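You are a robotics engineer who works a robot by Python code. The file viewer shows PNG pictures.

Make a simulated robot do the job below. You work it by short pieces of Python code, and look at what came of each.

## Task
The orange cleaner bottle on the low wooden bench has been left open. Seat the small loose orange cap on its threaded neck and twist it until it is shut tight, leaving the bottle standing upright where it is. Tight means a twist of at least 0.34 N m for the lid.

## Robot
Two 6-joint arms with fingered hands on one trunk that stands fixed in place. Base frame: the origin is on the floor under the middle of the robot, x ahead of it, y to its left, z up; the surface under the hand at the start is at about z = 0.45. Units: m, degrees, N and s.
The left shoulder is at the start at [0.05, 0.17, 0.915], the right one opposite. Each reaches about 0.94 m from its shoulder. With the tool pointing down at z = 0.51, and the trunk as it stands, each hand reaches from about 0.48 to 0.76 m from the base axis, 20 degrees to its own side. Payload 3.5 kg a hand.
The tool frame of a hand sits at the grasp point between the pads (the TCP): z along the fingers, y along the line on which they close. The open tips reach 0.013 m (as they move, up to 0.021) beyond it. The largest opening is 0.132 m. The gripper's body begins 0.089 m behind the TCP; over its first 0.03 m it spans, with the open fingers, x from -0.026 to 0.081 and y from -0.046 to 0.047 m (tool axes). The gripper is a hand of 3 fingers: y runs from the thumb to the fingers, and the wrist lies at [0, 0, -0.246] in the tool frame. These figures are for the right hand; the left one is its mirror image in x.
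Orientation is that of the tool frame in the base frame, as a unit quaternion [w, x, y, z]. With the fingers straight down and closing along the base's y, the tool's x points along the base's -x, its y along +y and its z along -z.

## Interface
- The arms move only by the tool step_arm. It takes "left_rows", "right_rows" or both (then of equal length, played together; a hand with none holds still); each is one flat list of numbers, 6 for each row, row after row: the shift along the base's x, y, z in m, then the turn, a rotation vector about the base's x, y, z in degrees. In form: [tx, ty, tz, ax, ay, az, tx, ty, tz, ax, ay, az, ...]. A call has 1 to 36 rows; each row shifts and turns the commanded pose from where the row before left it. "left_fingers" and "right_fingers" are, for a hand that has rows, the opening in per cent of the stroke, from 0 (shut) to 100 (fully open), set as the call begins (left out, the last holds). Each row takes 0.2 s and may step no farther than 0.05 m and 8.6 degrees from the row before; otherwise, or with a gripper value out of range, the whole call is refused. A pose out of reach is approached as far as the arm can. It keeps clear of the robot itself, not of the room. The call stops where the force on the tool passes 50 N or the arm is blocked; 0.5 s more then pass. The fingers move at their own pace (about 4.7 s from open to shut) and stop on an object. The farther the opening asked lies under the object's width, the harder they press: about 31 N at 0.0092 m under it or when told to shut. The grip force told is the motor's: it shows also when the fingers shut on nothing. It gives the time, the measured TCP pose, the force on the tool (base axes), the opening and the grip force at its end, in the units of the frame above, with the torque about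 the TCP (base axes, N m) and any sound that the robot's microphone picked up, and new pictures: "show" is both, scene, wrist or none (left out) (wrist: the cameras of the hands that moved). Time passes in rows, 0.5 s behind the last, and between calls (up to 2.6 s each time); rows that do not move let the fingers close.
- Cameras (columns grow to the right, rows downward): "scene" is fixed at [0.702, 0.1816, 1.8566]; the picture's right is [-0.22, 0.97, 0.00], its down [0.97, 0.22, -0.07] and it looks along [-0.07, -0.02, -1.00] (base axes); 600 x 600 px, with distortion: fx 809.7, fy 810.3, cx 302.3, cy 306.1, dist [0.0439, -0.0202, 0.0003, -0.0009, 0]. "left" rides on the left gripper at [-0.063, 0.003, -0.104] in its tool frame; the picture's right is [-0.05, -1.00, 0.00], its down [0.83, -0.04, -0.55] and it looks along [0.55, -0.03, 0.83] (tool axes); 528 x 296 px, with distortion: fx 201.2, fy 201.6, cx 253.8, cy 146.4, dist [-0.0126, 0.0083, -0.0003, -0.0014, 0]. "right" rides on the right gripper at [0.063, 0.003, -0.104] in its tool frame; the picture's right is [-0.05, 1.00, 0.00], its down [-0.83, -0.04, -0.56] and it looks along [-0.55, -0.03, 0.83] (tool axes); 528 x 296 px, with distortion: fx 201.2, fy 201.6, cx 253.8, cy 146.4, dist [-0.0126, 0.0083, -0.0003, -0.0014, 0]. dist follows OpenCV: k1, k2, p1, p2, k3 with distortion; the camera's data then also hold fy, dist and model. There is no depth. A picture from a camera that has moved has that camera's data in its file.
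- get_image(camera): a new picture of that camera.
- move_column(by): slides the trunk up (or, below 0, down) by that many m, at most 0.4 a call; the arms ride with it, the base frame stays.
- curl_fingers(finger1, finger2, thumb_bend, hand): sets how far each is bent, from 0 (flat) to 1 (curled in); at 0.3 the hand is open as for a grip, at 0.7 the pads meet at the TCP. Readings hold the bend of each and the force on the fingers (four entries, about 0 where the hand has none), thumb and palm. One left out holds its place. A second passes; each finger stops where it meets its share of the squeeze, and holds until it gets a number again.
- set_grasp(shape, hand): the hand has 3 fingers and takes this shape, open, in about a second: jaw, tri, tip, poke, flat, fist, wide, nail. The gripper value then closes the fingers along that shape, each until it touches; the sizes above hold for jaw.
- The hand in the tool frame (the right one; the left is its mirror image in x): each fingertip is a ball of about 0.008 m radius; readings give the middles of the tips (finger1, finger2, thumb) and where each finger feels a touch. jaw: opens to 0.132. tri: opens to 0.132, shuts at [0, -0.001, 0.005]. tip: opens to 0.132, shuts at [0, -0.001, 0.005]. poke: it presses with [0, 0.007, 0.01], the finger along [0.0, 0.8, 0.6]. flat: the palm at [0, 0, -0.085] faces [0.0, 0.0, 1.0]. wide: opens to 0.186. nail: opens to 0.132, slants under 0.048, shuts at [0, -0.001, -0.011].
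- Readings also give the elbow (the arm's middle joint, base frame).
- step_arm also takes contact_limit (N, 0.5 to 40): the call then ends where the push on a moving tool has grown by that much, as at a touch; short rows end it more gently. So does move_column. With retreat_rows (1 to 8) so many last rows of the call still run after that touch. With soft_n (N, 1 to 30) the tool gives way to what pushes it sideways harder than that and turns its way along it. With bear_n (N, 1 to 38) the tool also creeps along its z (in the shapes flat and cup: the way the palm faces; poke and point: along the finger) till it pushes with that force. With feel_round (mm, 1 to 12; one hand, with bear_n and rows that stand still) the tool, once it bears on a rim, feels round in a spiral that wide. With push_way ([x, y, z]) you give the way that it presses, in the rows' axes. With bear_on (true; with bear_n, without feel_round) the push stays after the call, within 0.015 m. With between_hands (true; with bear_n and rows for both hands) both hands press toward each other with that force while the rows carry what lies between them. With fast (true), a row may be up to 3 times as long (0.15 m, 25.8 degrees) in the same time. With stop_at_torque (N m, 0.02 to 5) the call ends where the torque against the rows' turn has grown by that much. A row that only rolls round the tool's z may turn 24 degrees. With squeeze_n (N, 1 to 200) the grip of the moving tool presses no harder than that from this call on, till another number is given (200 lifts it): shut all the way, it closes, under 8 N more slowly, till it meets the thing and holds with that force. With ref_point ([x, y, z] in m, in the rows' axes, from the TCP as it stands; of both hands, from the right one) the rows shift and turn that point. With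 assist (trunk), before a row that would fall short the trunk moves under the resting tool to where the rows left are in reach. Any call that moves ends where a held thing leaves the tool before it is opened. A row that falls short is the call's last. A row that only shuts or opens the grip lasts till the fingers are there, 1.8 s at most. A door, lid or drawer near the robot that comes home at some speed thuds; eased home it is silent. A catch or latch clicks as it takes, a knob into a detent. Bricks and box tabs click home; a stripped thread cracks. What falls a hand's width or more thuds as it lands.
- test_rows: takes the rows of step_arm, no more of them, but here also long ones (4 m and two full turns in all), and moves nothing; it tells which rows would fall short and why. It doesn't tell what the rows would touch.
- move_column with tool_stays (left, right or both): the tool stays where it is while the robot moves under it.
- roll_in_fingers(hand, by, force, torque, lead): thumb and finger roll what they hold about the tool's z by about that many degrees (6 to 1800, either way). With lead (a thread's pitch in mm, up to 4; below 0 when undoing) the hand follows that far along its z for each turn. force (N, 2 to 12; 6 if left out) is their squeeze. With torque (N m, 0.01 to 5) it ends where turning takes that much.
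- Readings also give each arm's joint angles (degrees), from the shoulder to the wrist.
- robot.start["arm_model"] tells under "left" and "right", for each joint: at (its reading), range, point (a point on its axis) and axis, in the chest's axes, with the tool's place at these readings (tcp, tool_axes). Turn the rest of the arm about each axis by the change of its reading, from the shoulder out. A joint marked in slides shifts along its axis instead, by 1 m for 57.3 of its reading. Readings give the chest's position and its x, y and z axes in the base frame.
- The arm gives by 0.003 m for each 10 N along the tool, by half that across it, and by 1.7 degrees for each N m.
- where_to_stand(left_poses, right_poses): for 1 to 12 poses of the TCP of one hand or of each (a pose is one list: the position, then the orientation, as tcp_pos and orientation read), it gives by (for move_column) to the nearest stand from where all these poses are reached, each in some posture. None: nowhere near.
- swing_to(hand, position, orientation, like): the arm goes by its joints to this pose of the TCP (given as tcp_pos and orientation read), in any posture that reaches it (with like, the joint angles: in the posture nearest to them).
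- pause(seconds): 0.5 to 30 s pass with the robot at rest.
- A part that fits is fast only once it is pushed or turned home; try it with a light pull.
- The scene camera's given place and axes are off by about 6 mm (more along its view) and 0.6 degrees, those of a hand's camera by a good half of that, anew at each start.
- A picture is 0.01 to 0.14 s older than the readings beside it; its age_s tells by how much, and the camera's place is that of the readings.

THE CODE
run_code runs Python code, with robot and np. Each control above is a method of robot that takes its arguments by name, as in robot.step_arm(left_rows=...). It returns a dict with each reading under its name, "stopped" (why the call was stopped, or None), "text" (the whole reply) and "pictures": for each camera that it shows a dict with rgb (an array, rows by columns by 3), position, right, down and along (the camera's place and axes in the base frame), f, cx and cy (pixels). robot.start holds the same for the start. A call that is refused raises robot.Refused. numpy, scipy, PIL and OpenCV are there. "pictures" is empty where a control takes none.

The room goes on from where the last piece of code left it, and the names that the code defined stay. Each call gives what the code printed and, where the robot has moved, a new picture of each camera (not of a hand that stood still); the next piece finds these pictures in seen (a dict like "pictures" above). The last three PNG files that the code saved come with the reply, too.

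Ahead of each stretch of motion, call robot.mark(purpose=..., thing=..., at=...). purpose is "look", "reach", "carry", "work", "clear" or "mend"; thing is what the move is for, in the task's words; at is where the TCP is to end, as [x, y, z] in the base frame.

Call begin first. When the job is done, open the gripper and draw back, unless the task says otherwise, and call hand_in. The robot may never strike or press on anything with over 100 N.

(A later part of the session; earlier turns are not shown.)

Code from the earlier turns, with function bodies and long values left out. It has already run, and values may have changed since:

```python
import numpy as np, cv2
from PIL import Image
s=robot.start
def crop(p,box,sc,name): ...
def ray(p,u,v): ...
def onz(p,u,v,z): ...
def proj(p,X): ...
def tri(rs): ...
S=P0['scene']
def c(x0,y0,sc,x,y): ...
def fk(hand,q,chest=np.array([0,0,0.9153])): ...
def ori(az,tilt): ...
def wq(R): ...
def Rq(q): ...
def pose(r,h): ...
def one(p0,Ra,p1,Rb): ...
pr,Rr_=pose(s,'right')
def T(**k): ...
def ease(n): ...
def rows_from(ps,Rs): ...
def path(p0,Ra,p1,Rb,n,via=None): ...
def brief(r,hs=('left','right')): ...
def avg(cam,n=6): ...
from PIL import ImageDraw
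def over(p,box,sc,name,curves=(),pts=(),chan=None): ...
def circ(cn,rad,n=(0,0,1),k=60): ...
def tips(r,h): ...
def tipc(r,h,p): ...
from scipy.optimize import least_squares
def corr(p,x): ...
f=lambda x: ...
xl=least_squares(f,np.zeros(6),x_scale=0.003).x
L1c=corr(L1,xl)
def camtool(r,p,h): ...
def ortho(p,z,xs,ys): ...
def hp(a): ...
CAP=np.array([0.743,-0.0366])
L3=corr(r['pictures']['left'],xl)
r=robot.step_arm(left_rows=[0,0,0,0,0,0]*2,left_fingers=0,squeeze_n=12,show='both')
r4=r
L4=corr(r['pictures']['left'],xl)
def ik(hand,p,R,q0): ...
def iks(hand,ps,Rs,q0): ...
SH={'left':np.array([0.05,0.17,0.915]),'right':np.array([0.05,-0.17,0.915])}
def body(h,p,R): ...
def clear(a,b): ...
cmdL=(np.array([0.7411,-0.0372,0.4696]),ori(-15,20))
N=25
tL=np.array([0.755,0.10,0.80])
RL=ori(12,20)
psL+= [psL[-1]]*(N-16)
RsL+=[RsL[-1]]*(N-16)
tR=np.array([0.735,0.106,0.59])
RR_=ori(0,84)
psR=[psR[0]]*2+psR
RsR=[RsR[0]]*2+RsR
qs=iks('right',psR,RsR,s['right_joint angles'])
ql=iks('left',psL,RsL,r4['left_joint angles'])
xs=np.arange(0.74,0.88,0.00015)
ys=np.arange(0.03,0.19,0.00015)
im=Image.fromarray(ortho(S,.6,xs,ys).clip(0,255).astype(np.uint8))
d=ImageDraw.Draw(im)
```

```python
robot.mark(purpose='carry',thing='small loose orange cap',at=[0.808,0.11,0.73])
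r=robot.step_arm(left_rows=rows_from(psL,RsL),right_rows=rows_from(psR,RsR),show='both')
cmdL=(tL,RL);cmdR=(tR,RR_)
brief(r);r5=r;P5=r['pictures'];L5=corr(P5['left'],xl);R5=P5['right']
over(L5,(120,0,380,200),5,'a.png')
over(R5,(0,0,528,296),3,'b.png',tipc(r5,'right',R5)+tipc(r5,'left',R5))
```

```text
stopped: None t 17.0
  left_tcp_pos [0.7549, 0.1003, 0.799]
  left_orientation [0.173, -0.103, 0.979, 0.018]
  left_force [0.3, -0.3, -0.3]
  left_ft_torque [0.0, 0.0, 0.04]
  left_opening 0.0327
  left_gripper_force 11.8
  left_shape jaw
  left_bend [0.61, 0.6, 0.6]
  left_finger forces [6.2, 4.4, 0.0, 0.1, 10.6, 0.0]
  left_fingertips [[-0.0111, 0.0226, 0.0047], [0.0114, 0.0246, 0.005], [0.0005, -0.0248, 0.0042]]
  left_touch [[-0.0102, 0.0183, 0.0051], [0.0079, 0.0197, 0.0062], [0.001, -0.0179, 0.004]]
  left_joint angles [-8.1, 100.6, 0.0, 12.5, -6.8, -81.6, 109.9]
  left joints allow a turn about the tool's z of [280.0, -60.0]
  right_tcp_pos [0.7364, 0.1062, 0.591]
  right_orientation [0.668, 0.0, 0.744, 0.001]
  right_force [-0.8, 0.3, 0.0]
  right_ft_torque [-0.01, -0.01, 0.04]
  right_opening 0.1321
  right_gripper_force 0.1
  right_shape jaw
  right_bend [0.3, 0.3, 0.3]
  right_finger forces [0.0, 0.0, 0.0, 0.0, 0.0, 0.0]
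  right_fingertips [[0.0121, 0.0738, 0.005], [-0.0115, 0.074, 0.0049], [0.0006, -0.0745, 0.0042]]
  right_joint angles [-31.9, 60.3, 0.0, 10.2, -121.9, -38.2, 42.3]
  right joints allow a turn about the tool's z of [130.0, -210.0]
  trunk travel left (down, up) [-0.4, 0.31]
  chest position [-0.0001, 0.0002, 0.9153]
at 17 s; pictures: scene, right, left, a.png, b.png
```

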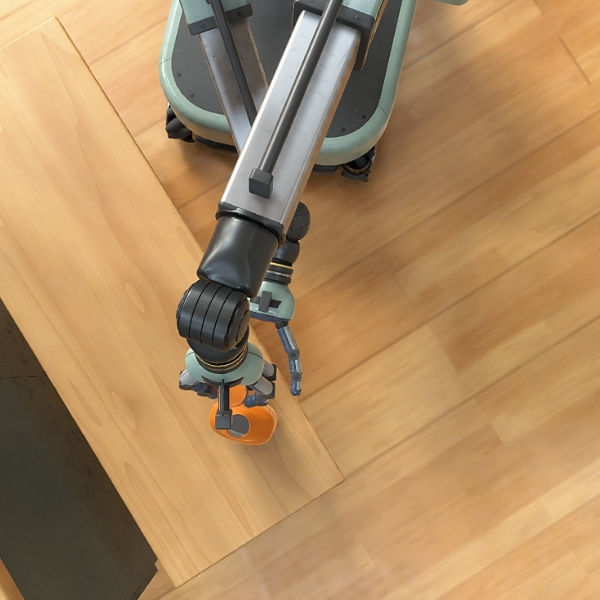

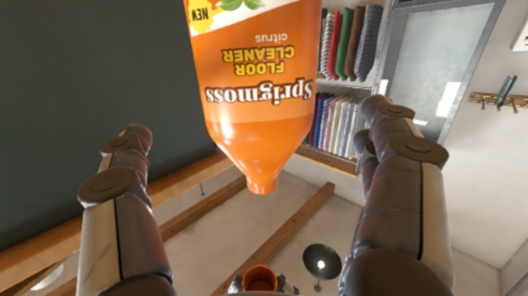

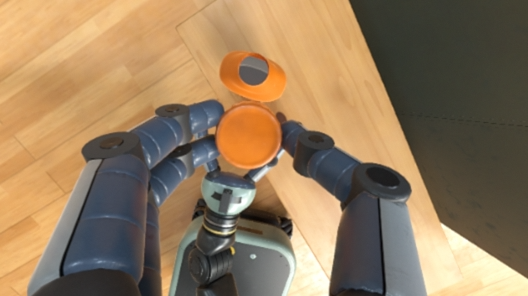

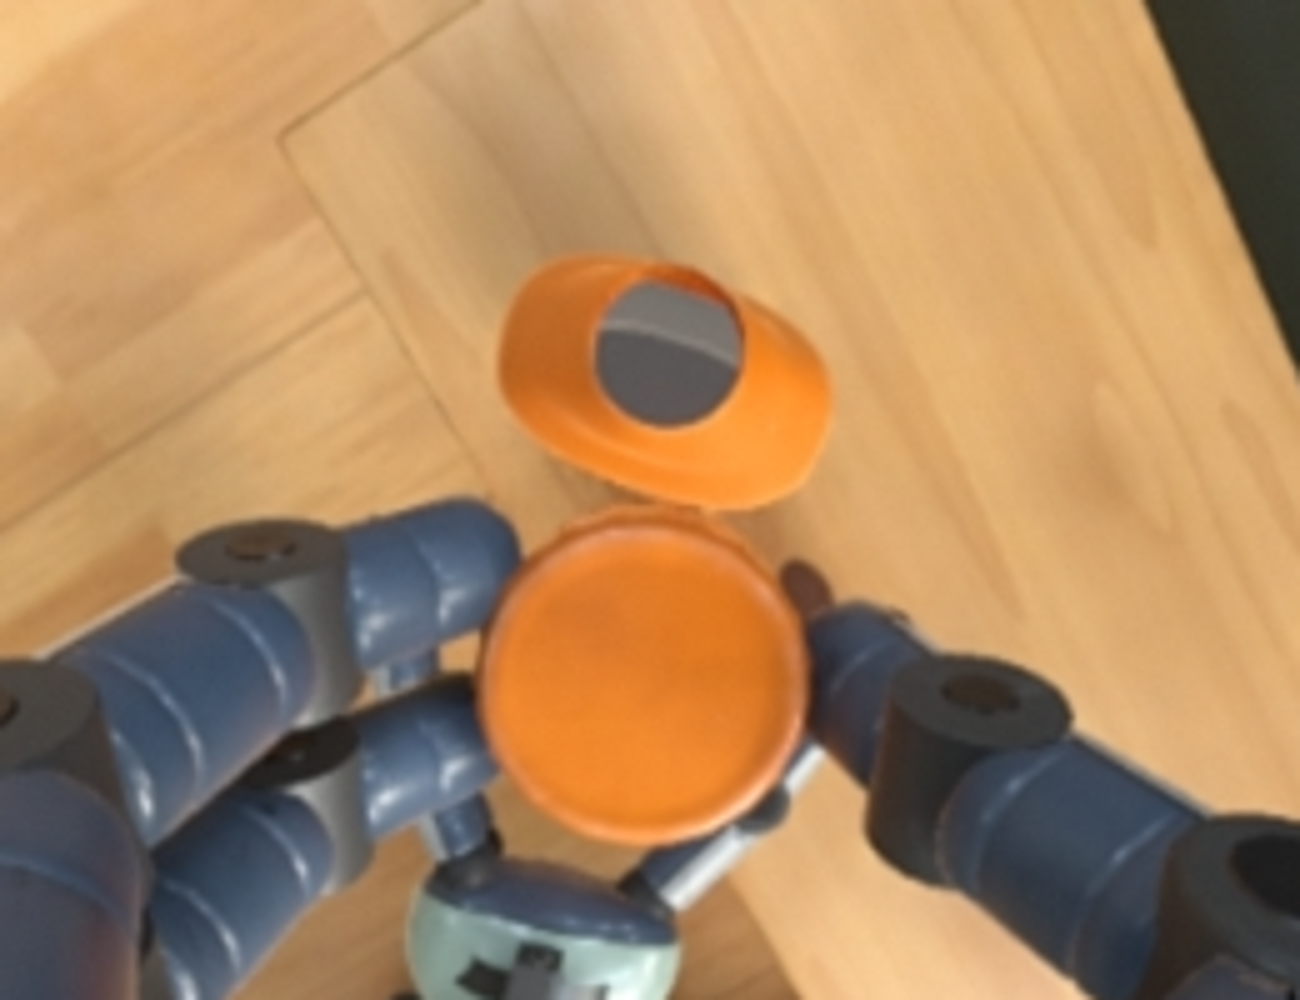

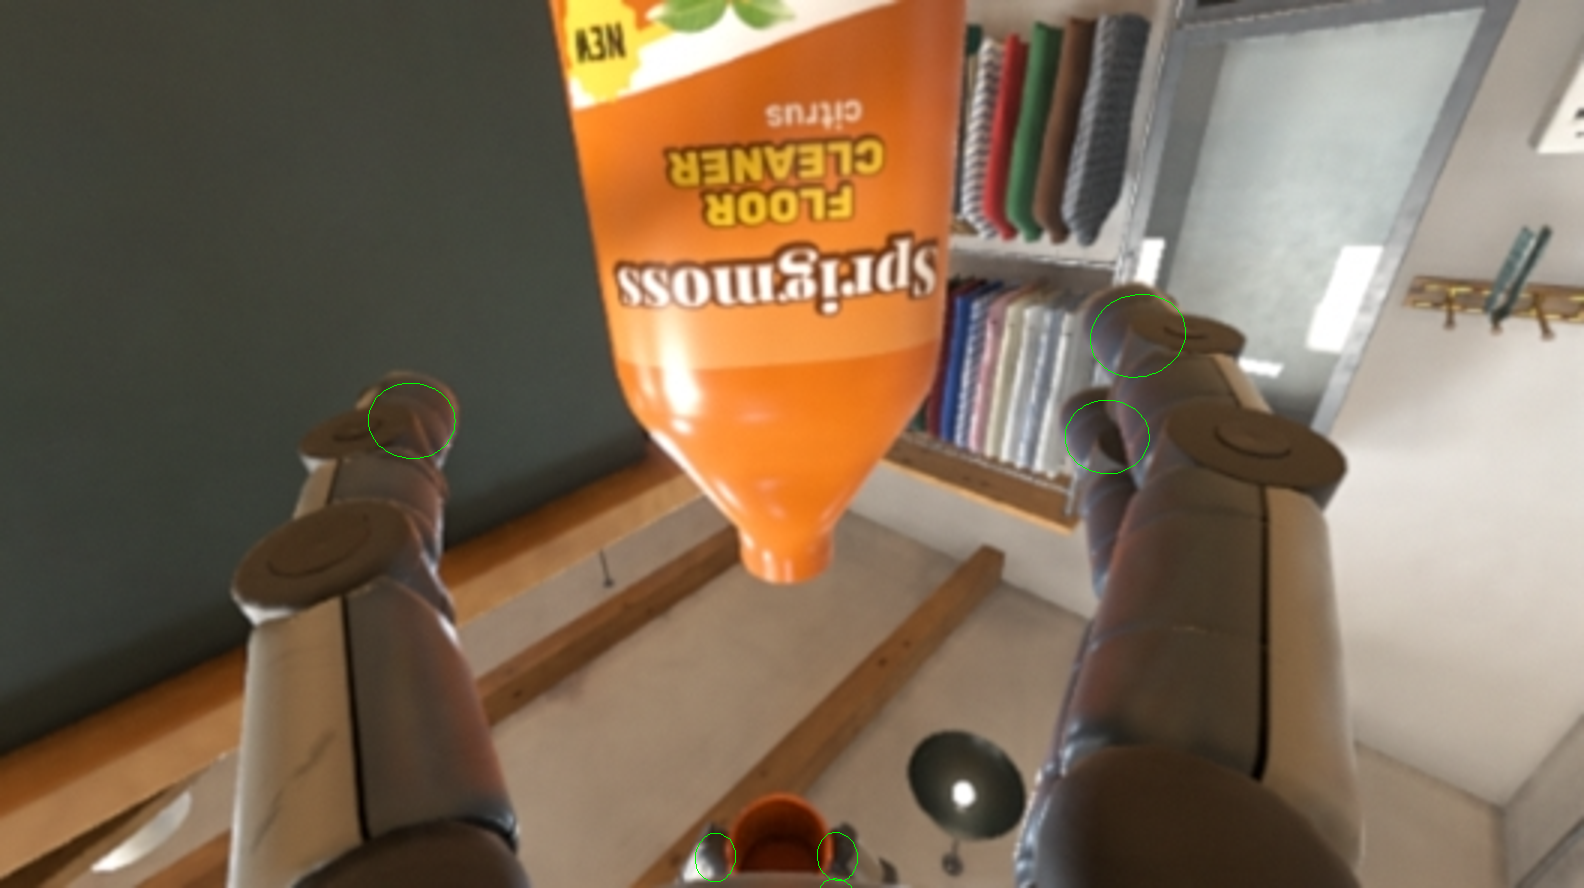

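```python
xr=np.array([0.0003,0.0018,0,0,0,0]);R5c=corr(R5,xr)
for z in (0.68,0.69,0.70,0.71):
    a=onz(L5,*c(120,0,5,590,355),z);b=onz(L5,*c(120,0,5,749,345),z);f_=onz(L5,*c(120,0,5,668,432),z);k=onz(L5,*c(120,0,5,670,261),z)
    print(z,a.round(4),b.round(4),f_.round(4),k.round(4),np.linalg.norm(a-b).round(4),np.linalg.norm(f_-k).round(4))
X=tri([ray(L5,*c(120,0,5,652,431)),ray(R5c,*c(0,0,3,786,584))]);print(X)
NZ=X[0][2];NC=(onz(L5,*c(120,0,5,668,432),NZ)+onz(L5,*c(120,0,5,670,261),NZ))/2;print(NC)
for uv in [(551,0),(590,230),(617,380),(640,425),(738,528),(741,560),(965,0),(950,200),(937,365),(920,410),(835,528),(832,560)]:
    o,d=ray(R5c,*c(0,0,3,*uv));print(uv,(o+d*(NC[0]-0.004-o[0])/d[0]).round(4))
over(L5,(220,40,290,100),16,'a.png',[(circ(NC,0.017),'cyan')])
over(R5c,(225,150,300,210),16,'b.png',[(circ(NC,0.017),'cyan'),(circ(NC-[0,0,.018],0.017),'blue')])
over(R5c,(215,250,305,296),14,'c.png')
```

```text
0.68 [0.8028 0.1255 0.68  ] [0.8138 0.0916 0.68  ] [0.7912 0.1045 0.68  ] [0.8262 0.113  0.68  ] 0.0357 0.0361
0.69 [0.8018 0.1247 0.69  ] [0.8123 0.0921 0.69  ] [0.7906 0.1046 0.69  ] [0.8242 0.1127 0.69  ] 0.0342 0.0346
0.7 [0.8007 0.1239 0.7   ] [0.8108 0.0927 0.7   ] [0.79   0.1046 0.7   ] [0.8222 0.1124 0.7   ] 0.0327 0.0331
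0.71 [0.7997 0.123  0.71  ] [0.8093 0.0933 0.71  ] [0.7895 0.1046 0.71  ] [0.8202 0.112  0.71  ] 0.0312 0.0316
(array([0.79025887, 0.10866852, 0.68368284]), [np.float64(0.000577473590345545), np.float64(0.0005774735903455301)])
[0.80822145 0.10871854 0.68368284]
(551, 0) [0.8042 0.0586 0.5102]
(590, 230) [0.8042 0.0582 0.5638]
(617, 380) [0.8042 0.0583 0.6095]
(640, 425) [0.8042 0.0633 0.6257]
(738, 528) [0.8042 0.0927 0.6688]
(741, 560) [0.8042 0.0928 0.6835]
(965, 0) [0.8042 0.1592 0.5155]
(950, 200) [0.8042 0.1596 0.561 ]
(937, 365) [0.8042 0.1598 0.6095]
(920, 410) [0.8042 0.1555 0.6249]
(835, 528) [0.8042 0.1279 0.6706]
(832, 560) [0.8042 0.1268 0.6851]
at 17 s; pictures: a.png, b.png, c.png
```

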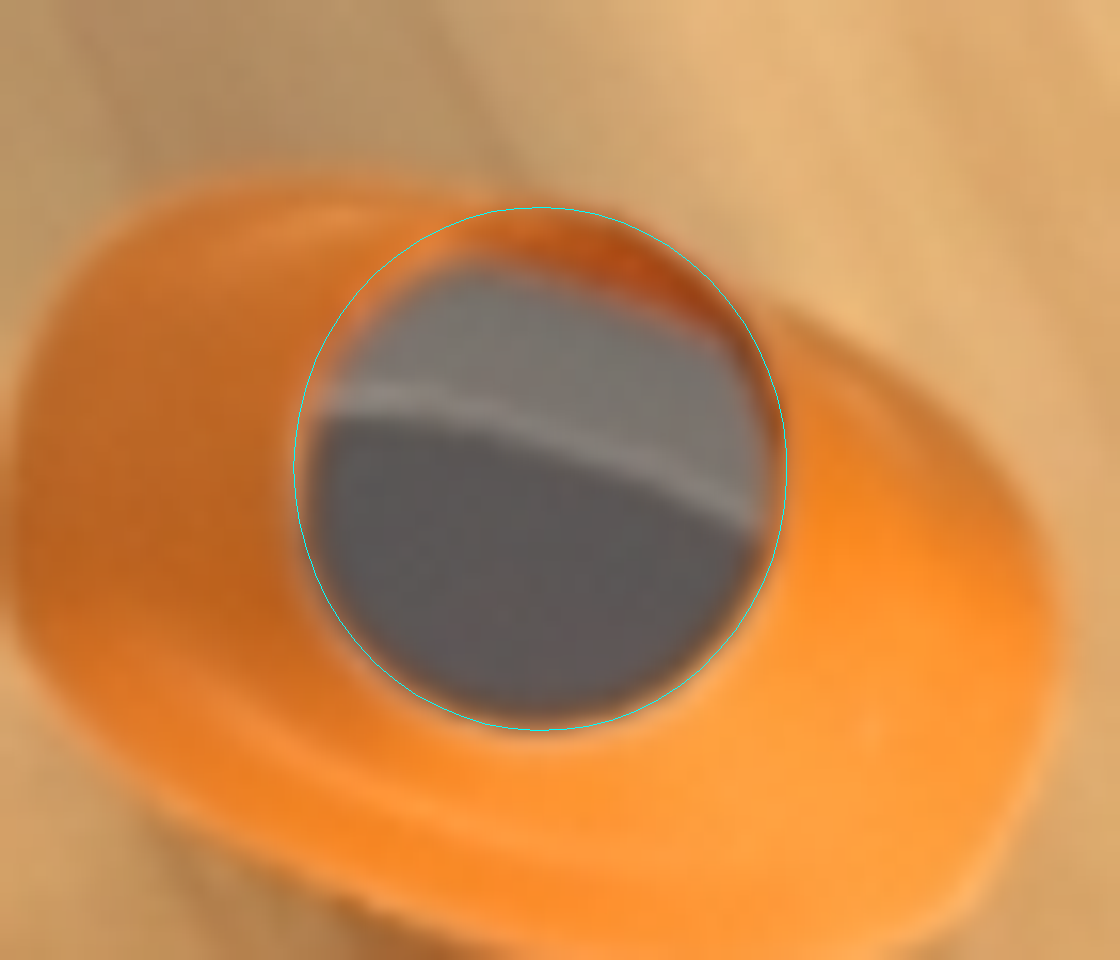

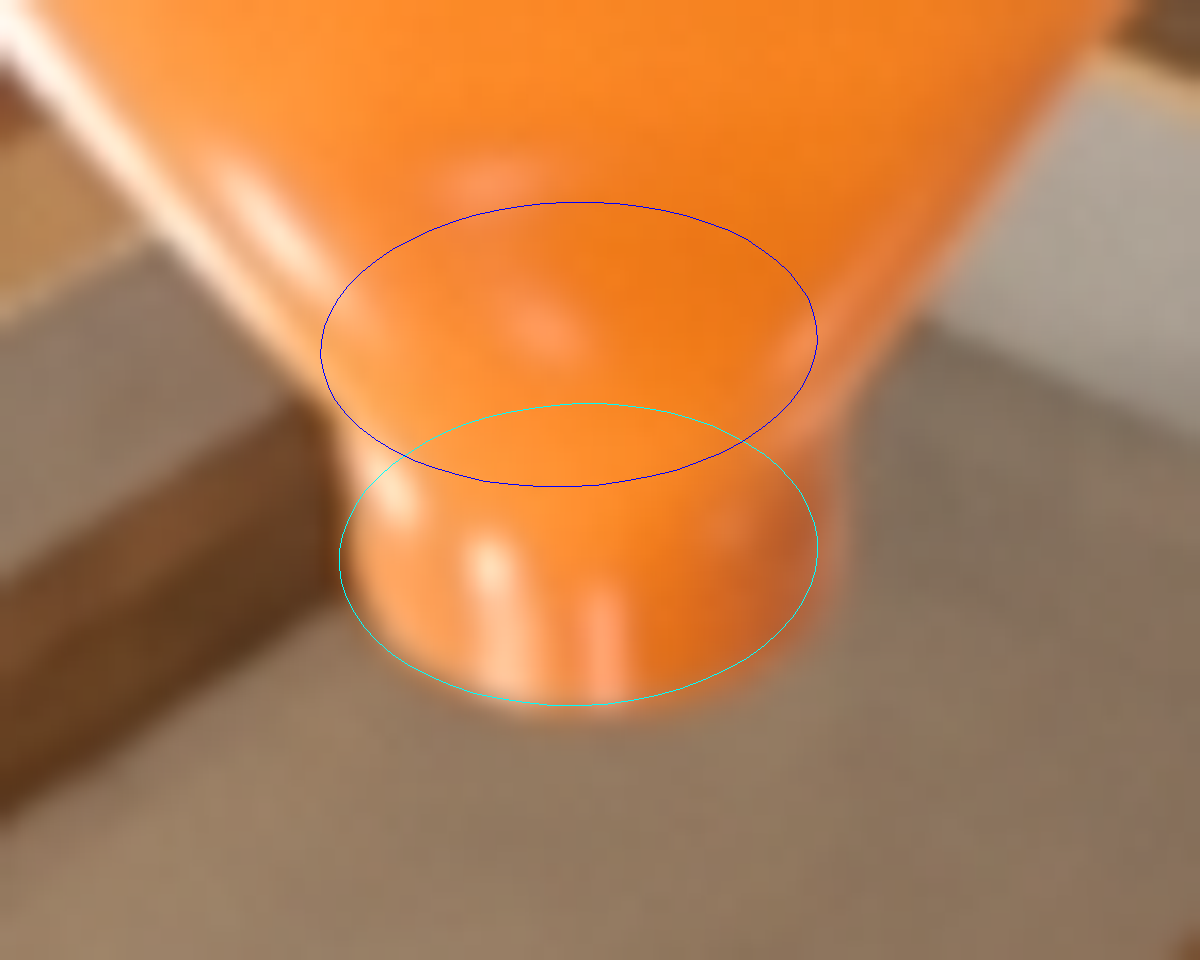

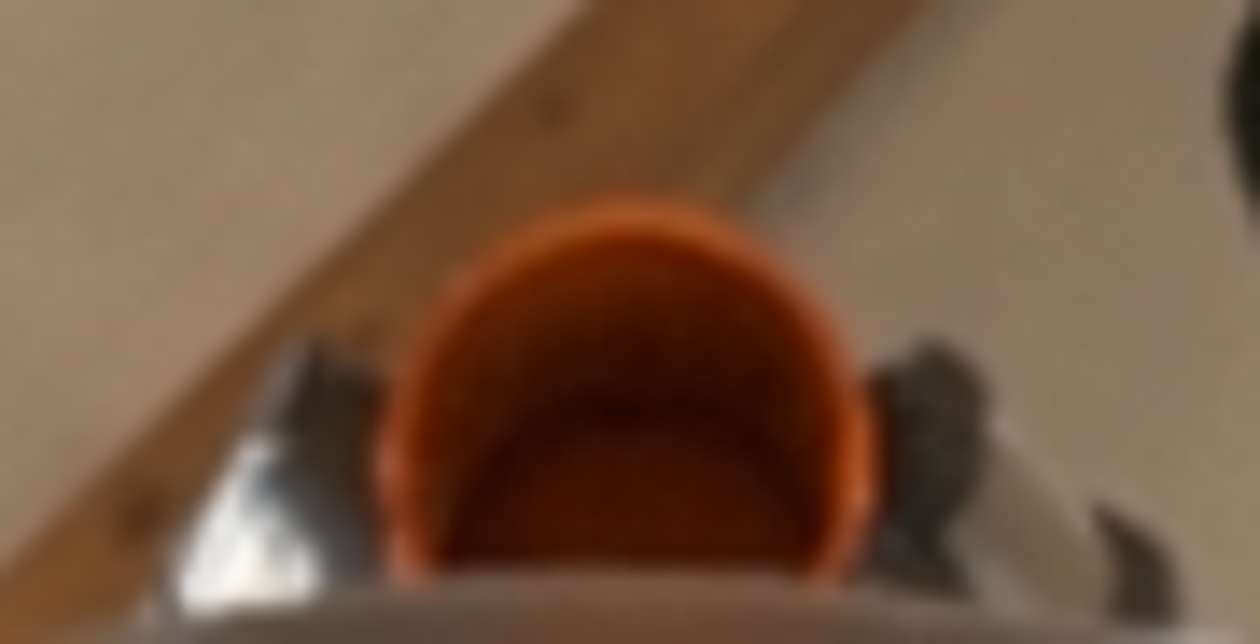

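```python
for tl in (20,25,28):
    o=[]
    for az in (-55,-50,-45,-40,-35,25,30,35,40,45):
        R=ori(az,tl);p=np.array([0.8082,0.109,0.685])-R.apply([0,0.001,0.005]);o.append((az,round(ik('left',p,R,r5['left_joint angles'])[3],2)))
    print(tl,o)
tL=np.array([0.766,0.092,0.735]);RL=ori(22,20)
tR=np.array([0.8035,0.1097,0.587]);RR_=ori(-2.5,86)
rl=rows_from(*path(*cmdL,tL,RL,7));rr=rows_from(*path(*cmdR,tR,RR_,7))
t=T(left_rows=rl,right_rows=rr);print(t)
if t.startswith('every'):
    robot.mark(purpose='reach',thing='orange cleaner bottle',at=[float(x) for x in tR])
    r=robot.step_arm(left_rows=rl,right_rows=rr,right_fingers=92,show='both');cmdL=(tL,RL);cmdR=(tR,RR_)
    brief(r);r6=r;P6=r['pictures'];L6=corr(P6['left'],xl);R6=corr(P6['right'],xr)
    over(L6,(120,0,380,200),5,'a.png',[(circ(NC,0.0175),'cyan')]+tipc(r6,'right',L6))
    over(R6,(0,0,528,296),3,'b.png',[(circ(NC,0.0175),'cyan')]+tipc(r6,'right',R6))
```

```text
20 [(-55, np.float64(16.53)), (-50, np.float64(16.18)), (-45, np.float64(15.87)), (-40, np.float64(15.59)), (-35, np.float64(15.33)), (25, np.float64(15.36)), (30, np.float64(15.61)), (35, np.float64(15.9)), (40, np.float64(16.22)), (45, np.float64(16.56))]
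25 [(-55, np.float64(15.88)), (-50, np.float64(15.45)), (-45, np.float64(15.06)), (-40, np.float64(14.7)), (-35, np.float64(14.37)), (25, np.float64(14.39)), (30, np.float64(14.71)), (35, np.float64(15.08)), (40, np.float64(15.47)), (45, np.float64(15.91))]
28 [(-55, np.float64(15.52)), (-50, np.float64(15.04)), (-45, np.float64(14.6)), (-40, np.float64(14.19)), (-35, np.float64(13.83)), (25, np.float64(13.84)), (30, np.float64(14.2)), (35, np.float64(14.61)), (40, np.float64(15.06)), (45, np.float64(15.54))]
every row is in reach
stopped: None t 18.8
  left_tcp_pos [0.7664, 0.0929, 0.7336]
  left_orientation [0.171, -0.185, 0.967, 0.032]
  left_force [0.4, 0.3, 0.3]
  left_ft_torque [0.02, -0.03, -0.02]
  left_opening 0.0325
  left_gripper_force 8.0
  left_shape jaw
  left_bend [0.61, 0.6, 0.6]
  left_finger forces [4.3, 3.7, 0.0, 0.0, 7.9, 0.1]
  left_fingertips [[-0.0111, 0.0226, 0.0047], [0.0122, 0.0239, 0.0047], [0.0005, -0.0248, 0.0042]]
  left_touch [[-0.01, 0.0174, 0.0054], [0.0083, 0.0186, 0.0061], [0.0014, -0.019, 0.0036]]
  left_joint angles [-9.7, 94.6, 0.0, 13.1, -10.4, -77.5, 122.1]
  left joints allow a turn about the tool's z of [290.0, -50.0]
  right_tcp_pos [0.8021, 0.1092, 0.5867]
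  right_orientation [0.681, 0.017, 0.732, -0.014]
  right_force [-0.2, -0.1, 0.4]
  right_ft_torque [0.02, -0.01, 0.02]
  right_opening 0.1207
  right_gripper_force 0.1
  right_shape jaw
  right_bend [0.33, 0.33, 0.34]
  right_finger forces [0.0, 0.0, 0.0, 0.1, 0.0, 0.0]
  right_fingertips [[0.0115, 0.0693, 0.0044], [-0.0124, 0.0695, 0.0055], [0.0, -0.0697, 0.004]]
  right_joint angles [-29.8, 62.1, 0.0, 13.8, -121.8, -38.9, 41.2]
  right joints allow a turn about the tool's z of [130.0, -210.0]
  trunk travel left (down, up) [-0.4, 0.31]
  chest position [-0.0, 0.0002, 0.9153]
at 19 s; pictures: scene, right, left, a.png, b.png
```

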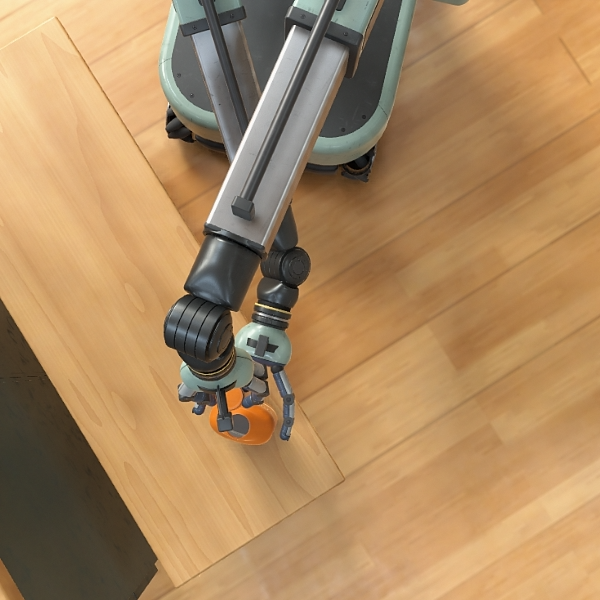

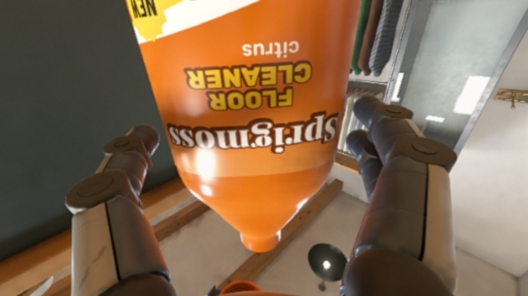

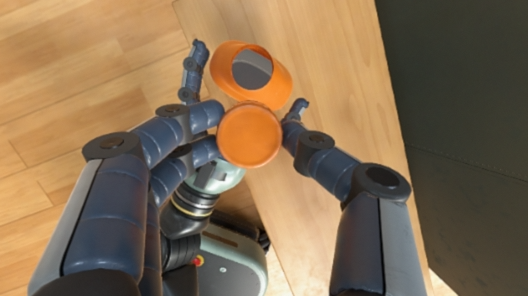

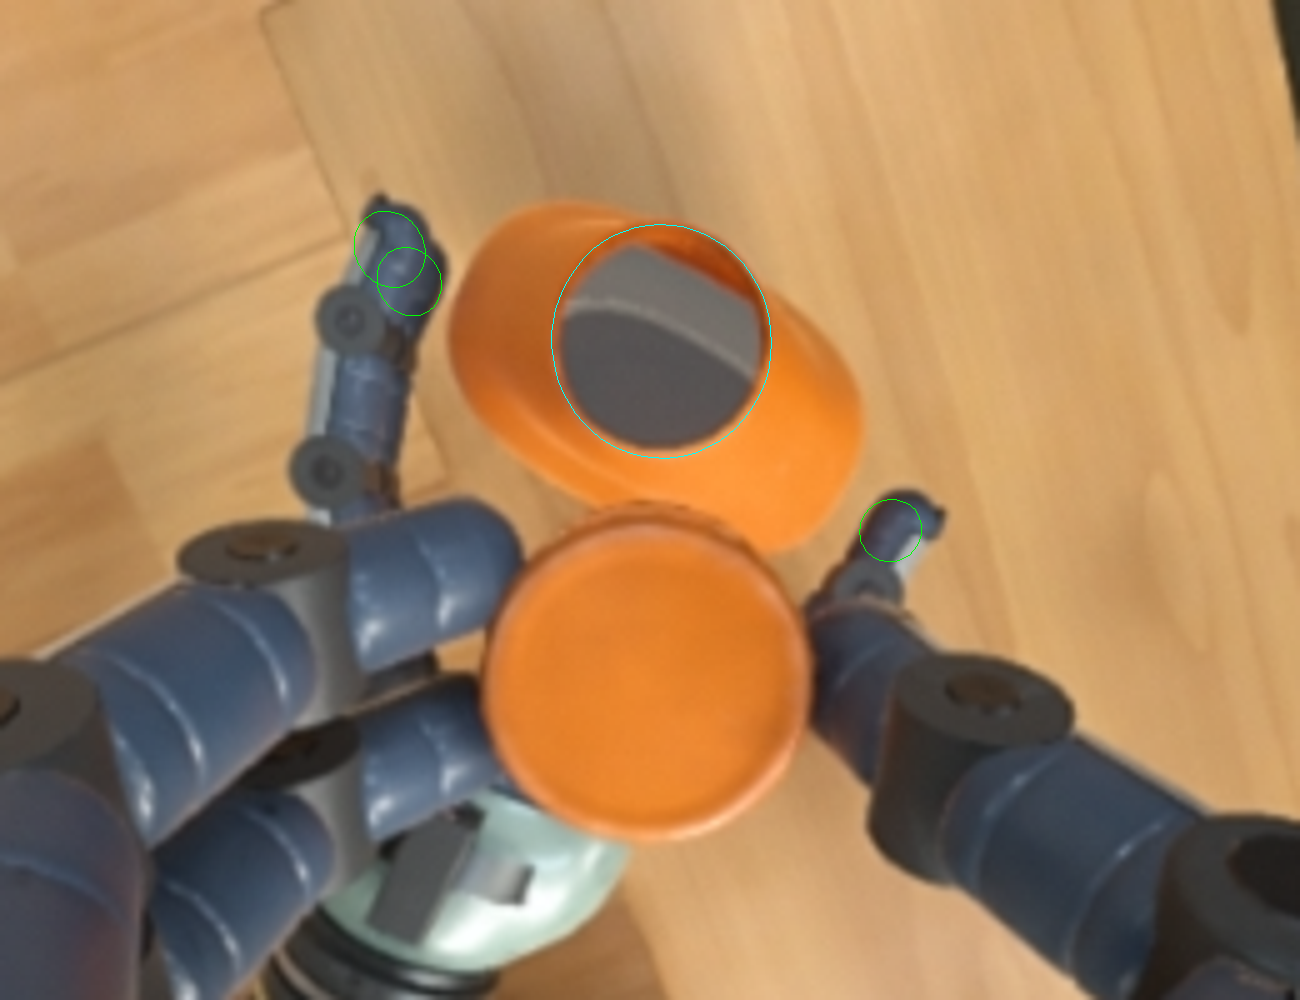

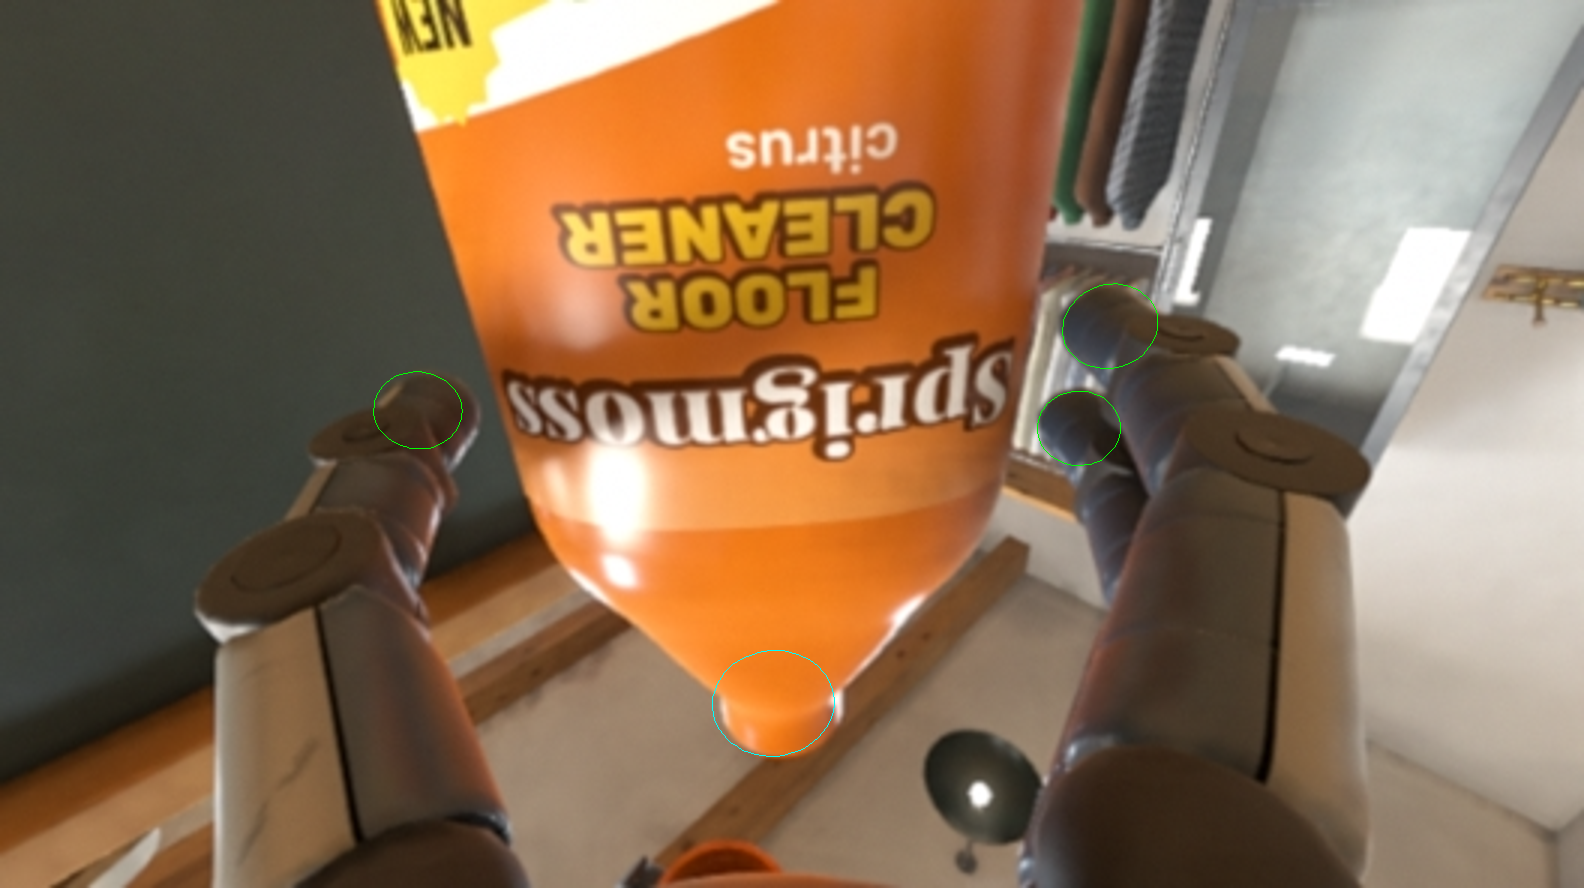

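```python
r=robot.step_arm(right_rows=[0,0,0,0,0,0]*2,right_fingers=0,squeeze_n=18,show='both')
brief(r);r7=r;R7=corr(r['pictures']['right'],xr);L7=corr(robot.get_image(camera='left')['pictures']['left'],xl)
print(L6['position'],L7['position'])
over(L7,(200,30,305,175),9,'a.png',[(circ(NC,0.0175),'cyan')])
over(R7,(0,0,528,296),3,'b.png',[(circ(NC,0.0175),'cyan')]+tipc(r7,'right',R7))
```

```text
stopped: None t 20.8
  left_tcp_pos [0.7665, 0.0931, 0.7337]
  left_orientation [0.171, -0.186, 0.967, 0.032]
  left_force [0.2, -1.0, 0.5]
  left_mean force [0.12, -0.07, -0.08]
  left_ft_torque [0.01, 0.02, -0.01]
  left_opening 0.0325
  left_gripper_force 8.7
  left_shape jaw
  left_bend [0.61, 0.6, 0.6]
  left_finger forces [4.3, 3.8, 0.0, 0.1, 7.8, 0.0]
  left_fingertips [[-0.0111, 0.0226, 0.0047], [0.0122, 0.0239, 0.0047], [0.0005, -0.0248, 0.0042]]
  left_touch [[-0.0101, 0.0165, 0.0046], [0.008, 0.0191, 0.0061], [0.0013, -0.0189, 0.0042]]
  left_joint angles [-9.7, 94.6, 0.0, 13.1, -10.4, -77.5, 122.1]
  right_tcp_pos [0.8028, 0.1095, 0.5873]
  right_orientation [0.681, 0.017, 0.732, -0.014]
  right_force [-0.5, 1.4, -0.9]
  right_mean force [0.24, 0.88, 0.03]
  right_ft_torque [0.01, -0.02, -0.01]
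  right_opening 0.0937
  right_gripper_force 18.2
  right_shape jaw
  right_bend [0.42, 0.42, 0.42]
  right_finger forces [9.0, 8.7, 0.1, 0.1, 15.5, 0.0]
  right_fingertips [[0.0122, 0.0537, 0.0049], [-0.0121, 0.0542, 0.005], [0.0003, -0.0571, 0.0055]]
  right_touch [[0.0125, 0.0494, 0.0054], [-0.0111, 0.0487, 0.0037], [0.001, -0.0499, 0.0034]]
  right_joint angles [-29.8, 62.2, 0.0, 13.8, -121.7, -38.9, 41.2]
  right joints allow a turn about the tool's z of [130.0, -210.0]
  trunk travel left (down, up) [-0.4, 0.31]
  chest position [-0.0, 0.0003, 0.9153]
[0.78723331 0.10151993 0.85386317] [0.78723361 0.1018192  0.85396479]
at 21 s; pictures: scene, right, a.png, b.png
```

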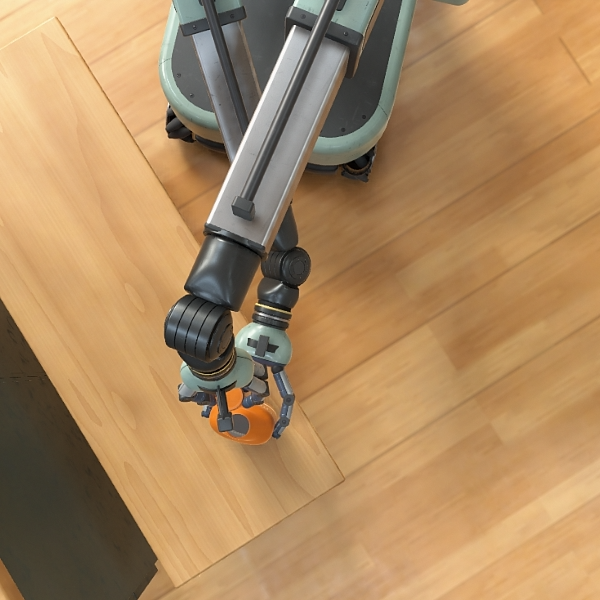

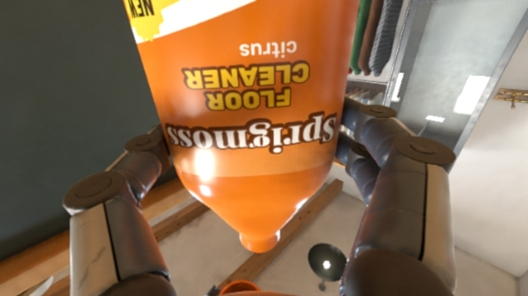

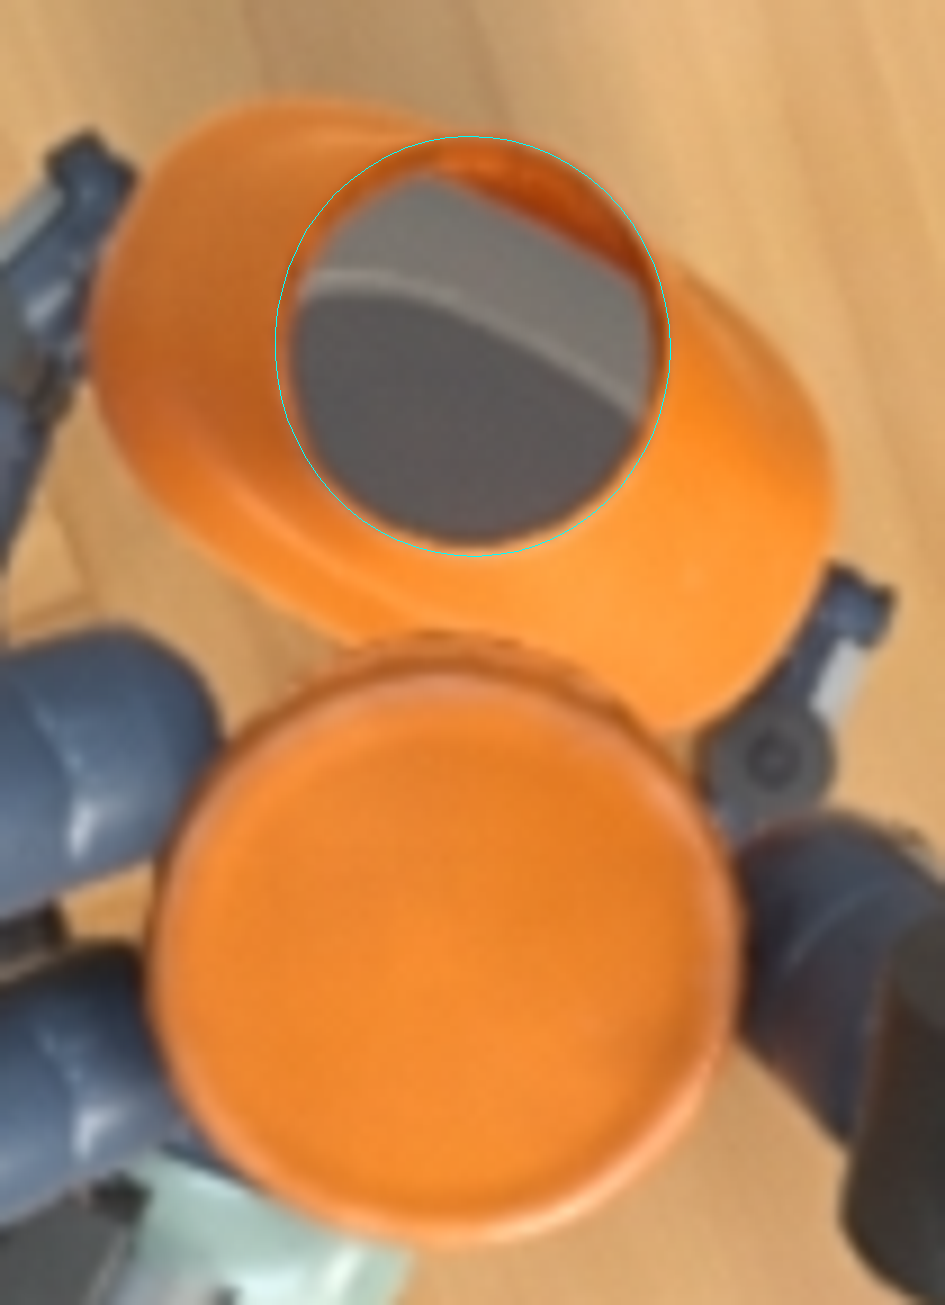

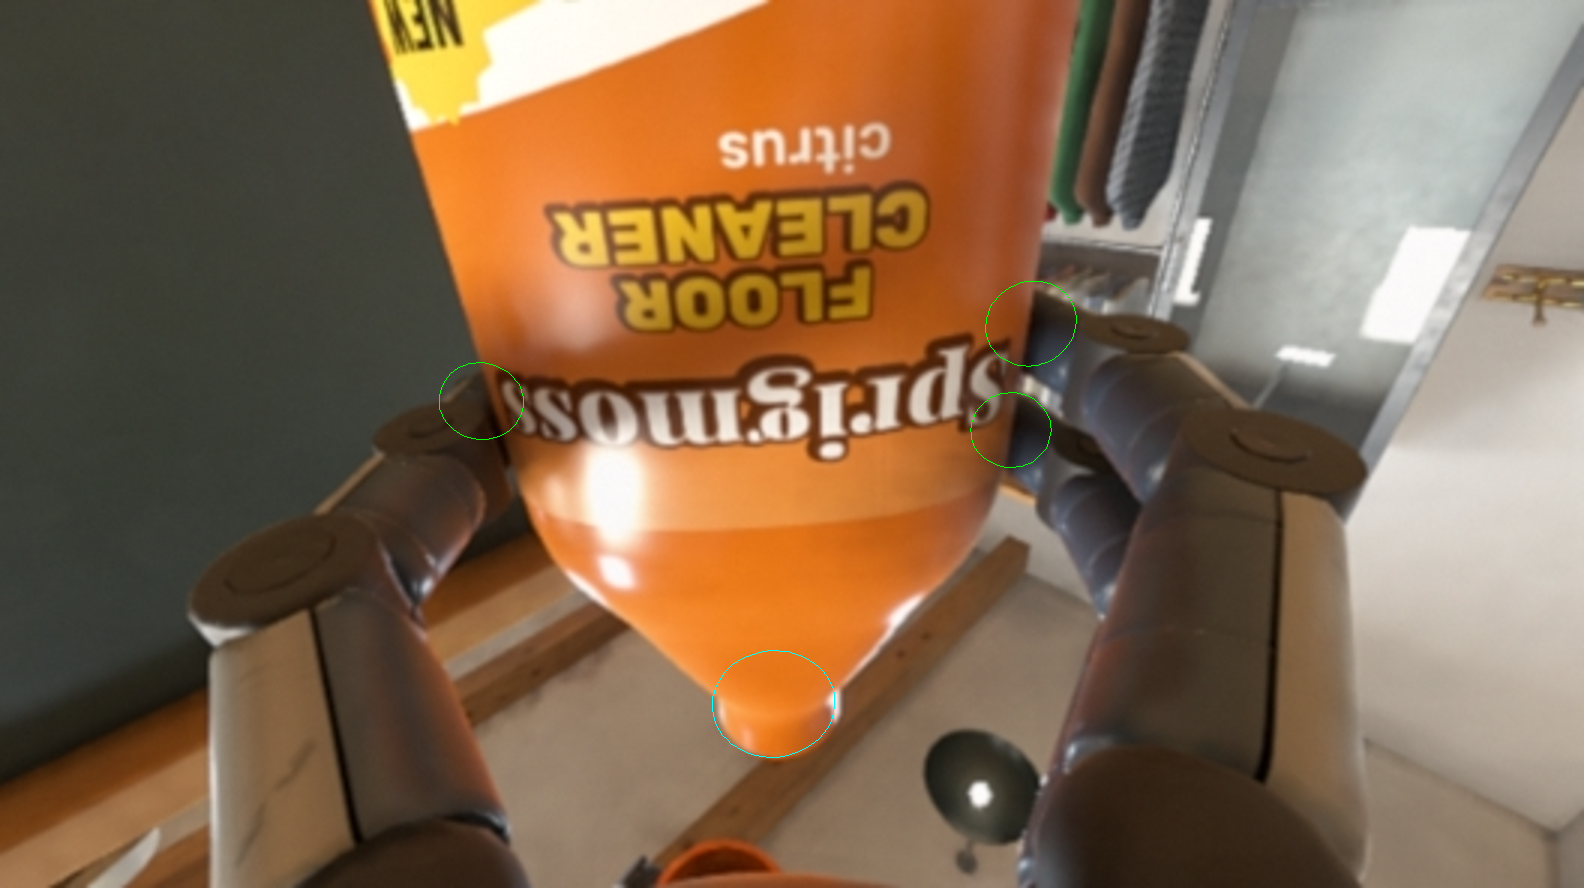

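```python
box=(208,92,290,175);sc=8
ims=[]
for p in (L3,L4,L5,L7):
    im=Image.fromarray(np.asarray(p['rgb']).astype(np.uint8)).crop(box).resize(((box[2]-box[0])*sc,(box[3]-box[1])*sc),Image.BICUBIC);ims.append(np.array(im))
Image.fromarray(np.vstack([np.hstack(ims[:2]),np.hstack(ims[2:])])).save('a.png')
for nm,p in zip('3457',(L3,L4,L5,L7)):
    a=np.asarray(p['rgb'],float)
    print(nm,'top G',a[96:112,247:252,1].mean(1).round(0));print(nm,'top B',a[96:112,247:252,2].mean(1).round(0))
    print(nm,'bot G',a[158:173,246:251,1].mean(1).round(0));print(nm,'bot B',a[158:173,246:251,2].mean(1).round(0))
```

```text
3 top G [ 93.  91.  86.  84.  87.  74.  74.  91. 104. 103.  99.  95.  95.  95.  94.  93.]
3 top B [67. 64. 58. 53. 50. 33. 30. 47. 59. 56. 46. 37. 34. 32. 31. 31.]
3 bot G [ 91.  90.  88.  87.  86.  89.  98. 110. 114. 115. 116. 116. 118. 121. 124.]
3 bot B [27. 27. 27. 27. 28. 34. 45. 57. 61. 64. 68. 71. 73. 77. 78.]
4 top G [ 89.  87.  83.  77.  70.  82.  78.  62.  68.  87. 100.  99.  93.  91.  89.  88.]
4 top B [63. 62. 59. 51. 40. 48. 40. 22. 27. 47. 61. 57. 46. 38. 34. 32.]
4 bot G [ 88.  88.  87.  88.  86.  84.  85.  90.  98. 104. 105. 108. 111. 112. 113.]
4 bot B [26. 25. 25. 25. 23. 23. 25. 33. 44. 51. 54. 62. 67. 70. 70.]
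5 top G [144. 148. 139. 115. 105. 125. 124. 108. 103. 124. 145. 147. 141. 137. 135. 132.]
5 top B [51. 64. 67. 54. 46. 63. 60. 44. 43. 69. 92. 87. 71. 57. 49. 44.]
5 bot G [139. 138. 138. 136. 133. 128. 128. 139. 156. 165. 156. 125. 108.  98.  87.]
5 bot B [45. 44. 43. 42. 40. 37. 41. 56. 78. 93. 92. 77. 75. 75. 73.]
7 top G [149. 152. 157. 153. 117. 120. 117.  99. 104. 136. 143. 139. 136. 135. 135. 132.]
7 top B [53. 59. 68. 71. 43. 54. 54. 41. 52. 90. 95. 82. 67. 57. 52. 47.]
7 bot G [142. 142. 142. 138. 133. 129. 131. 147. 166. 176. 174. 172. 173. 173. 172.]
7 bot B [ 49.  48.  48.  46.  42.  41.  46.  67.  93. 109. 113. 116. 120. 120. 118.]
at 21 s; pictures: a.png
```

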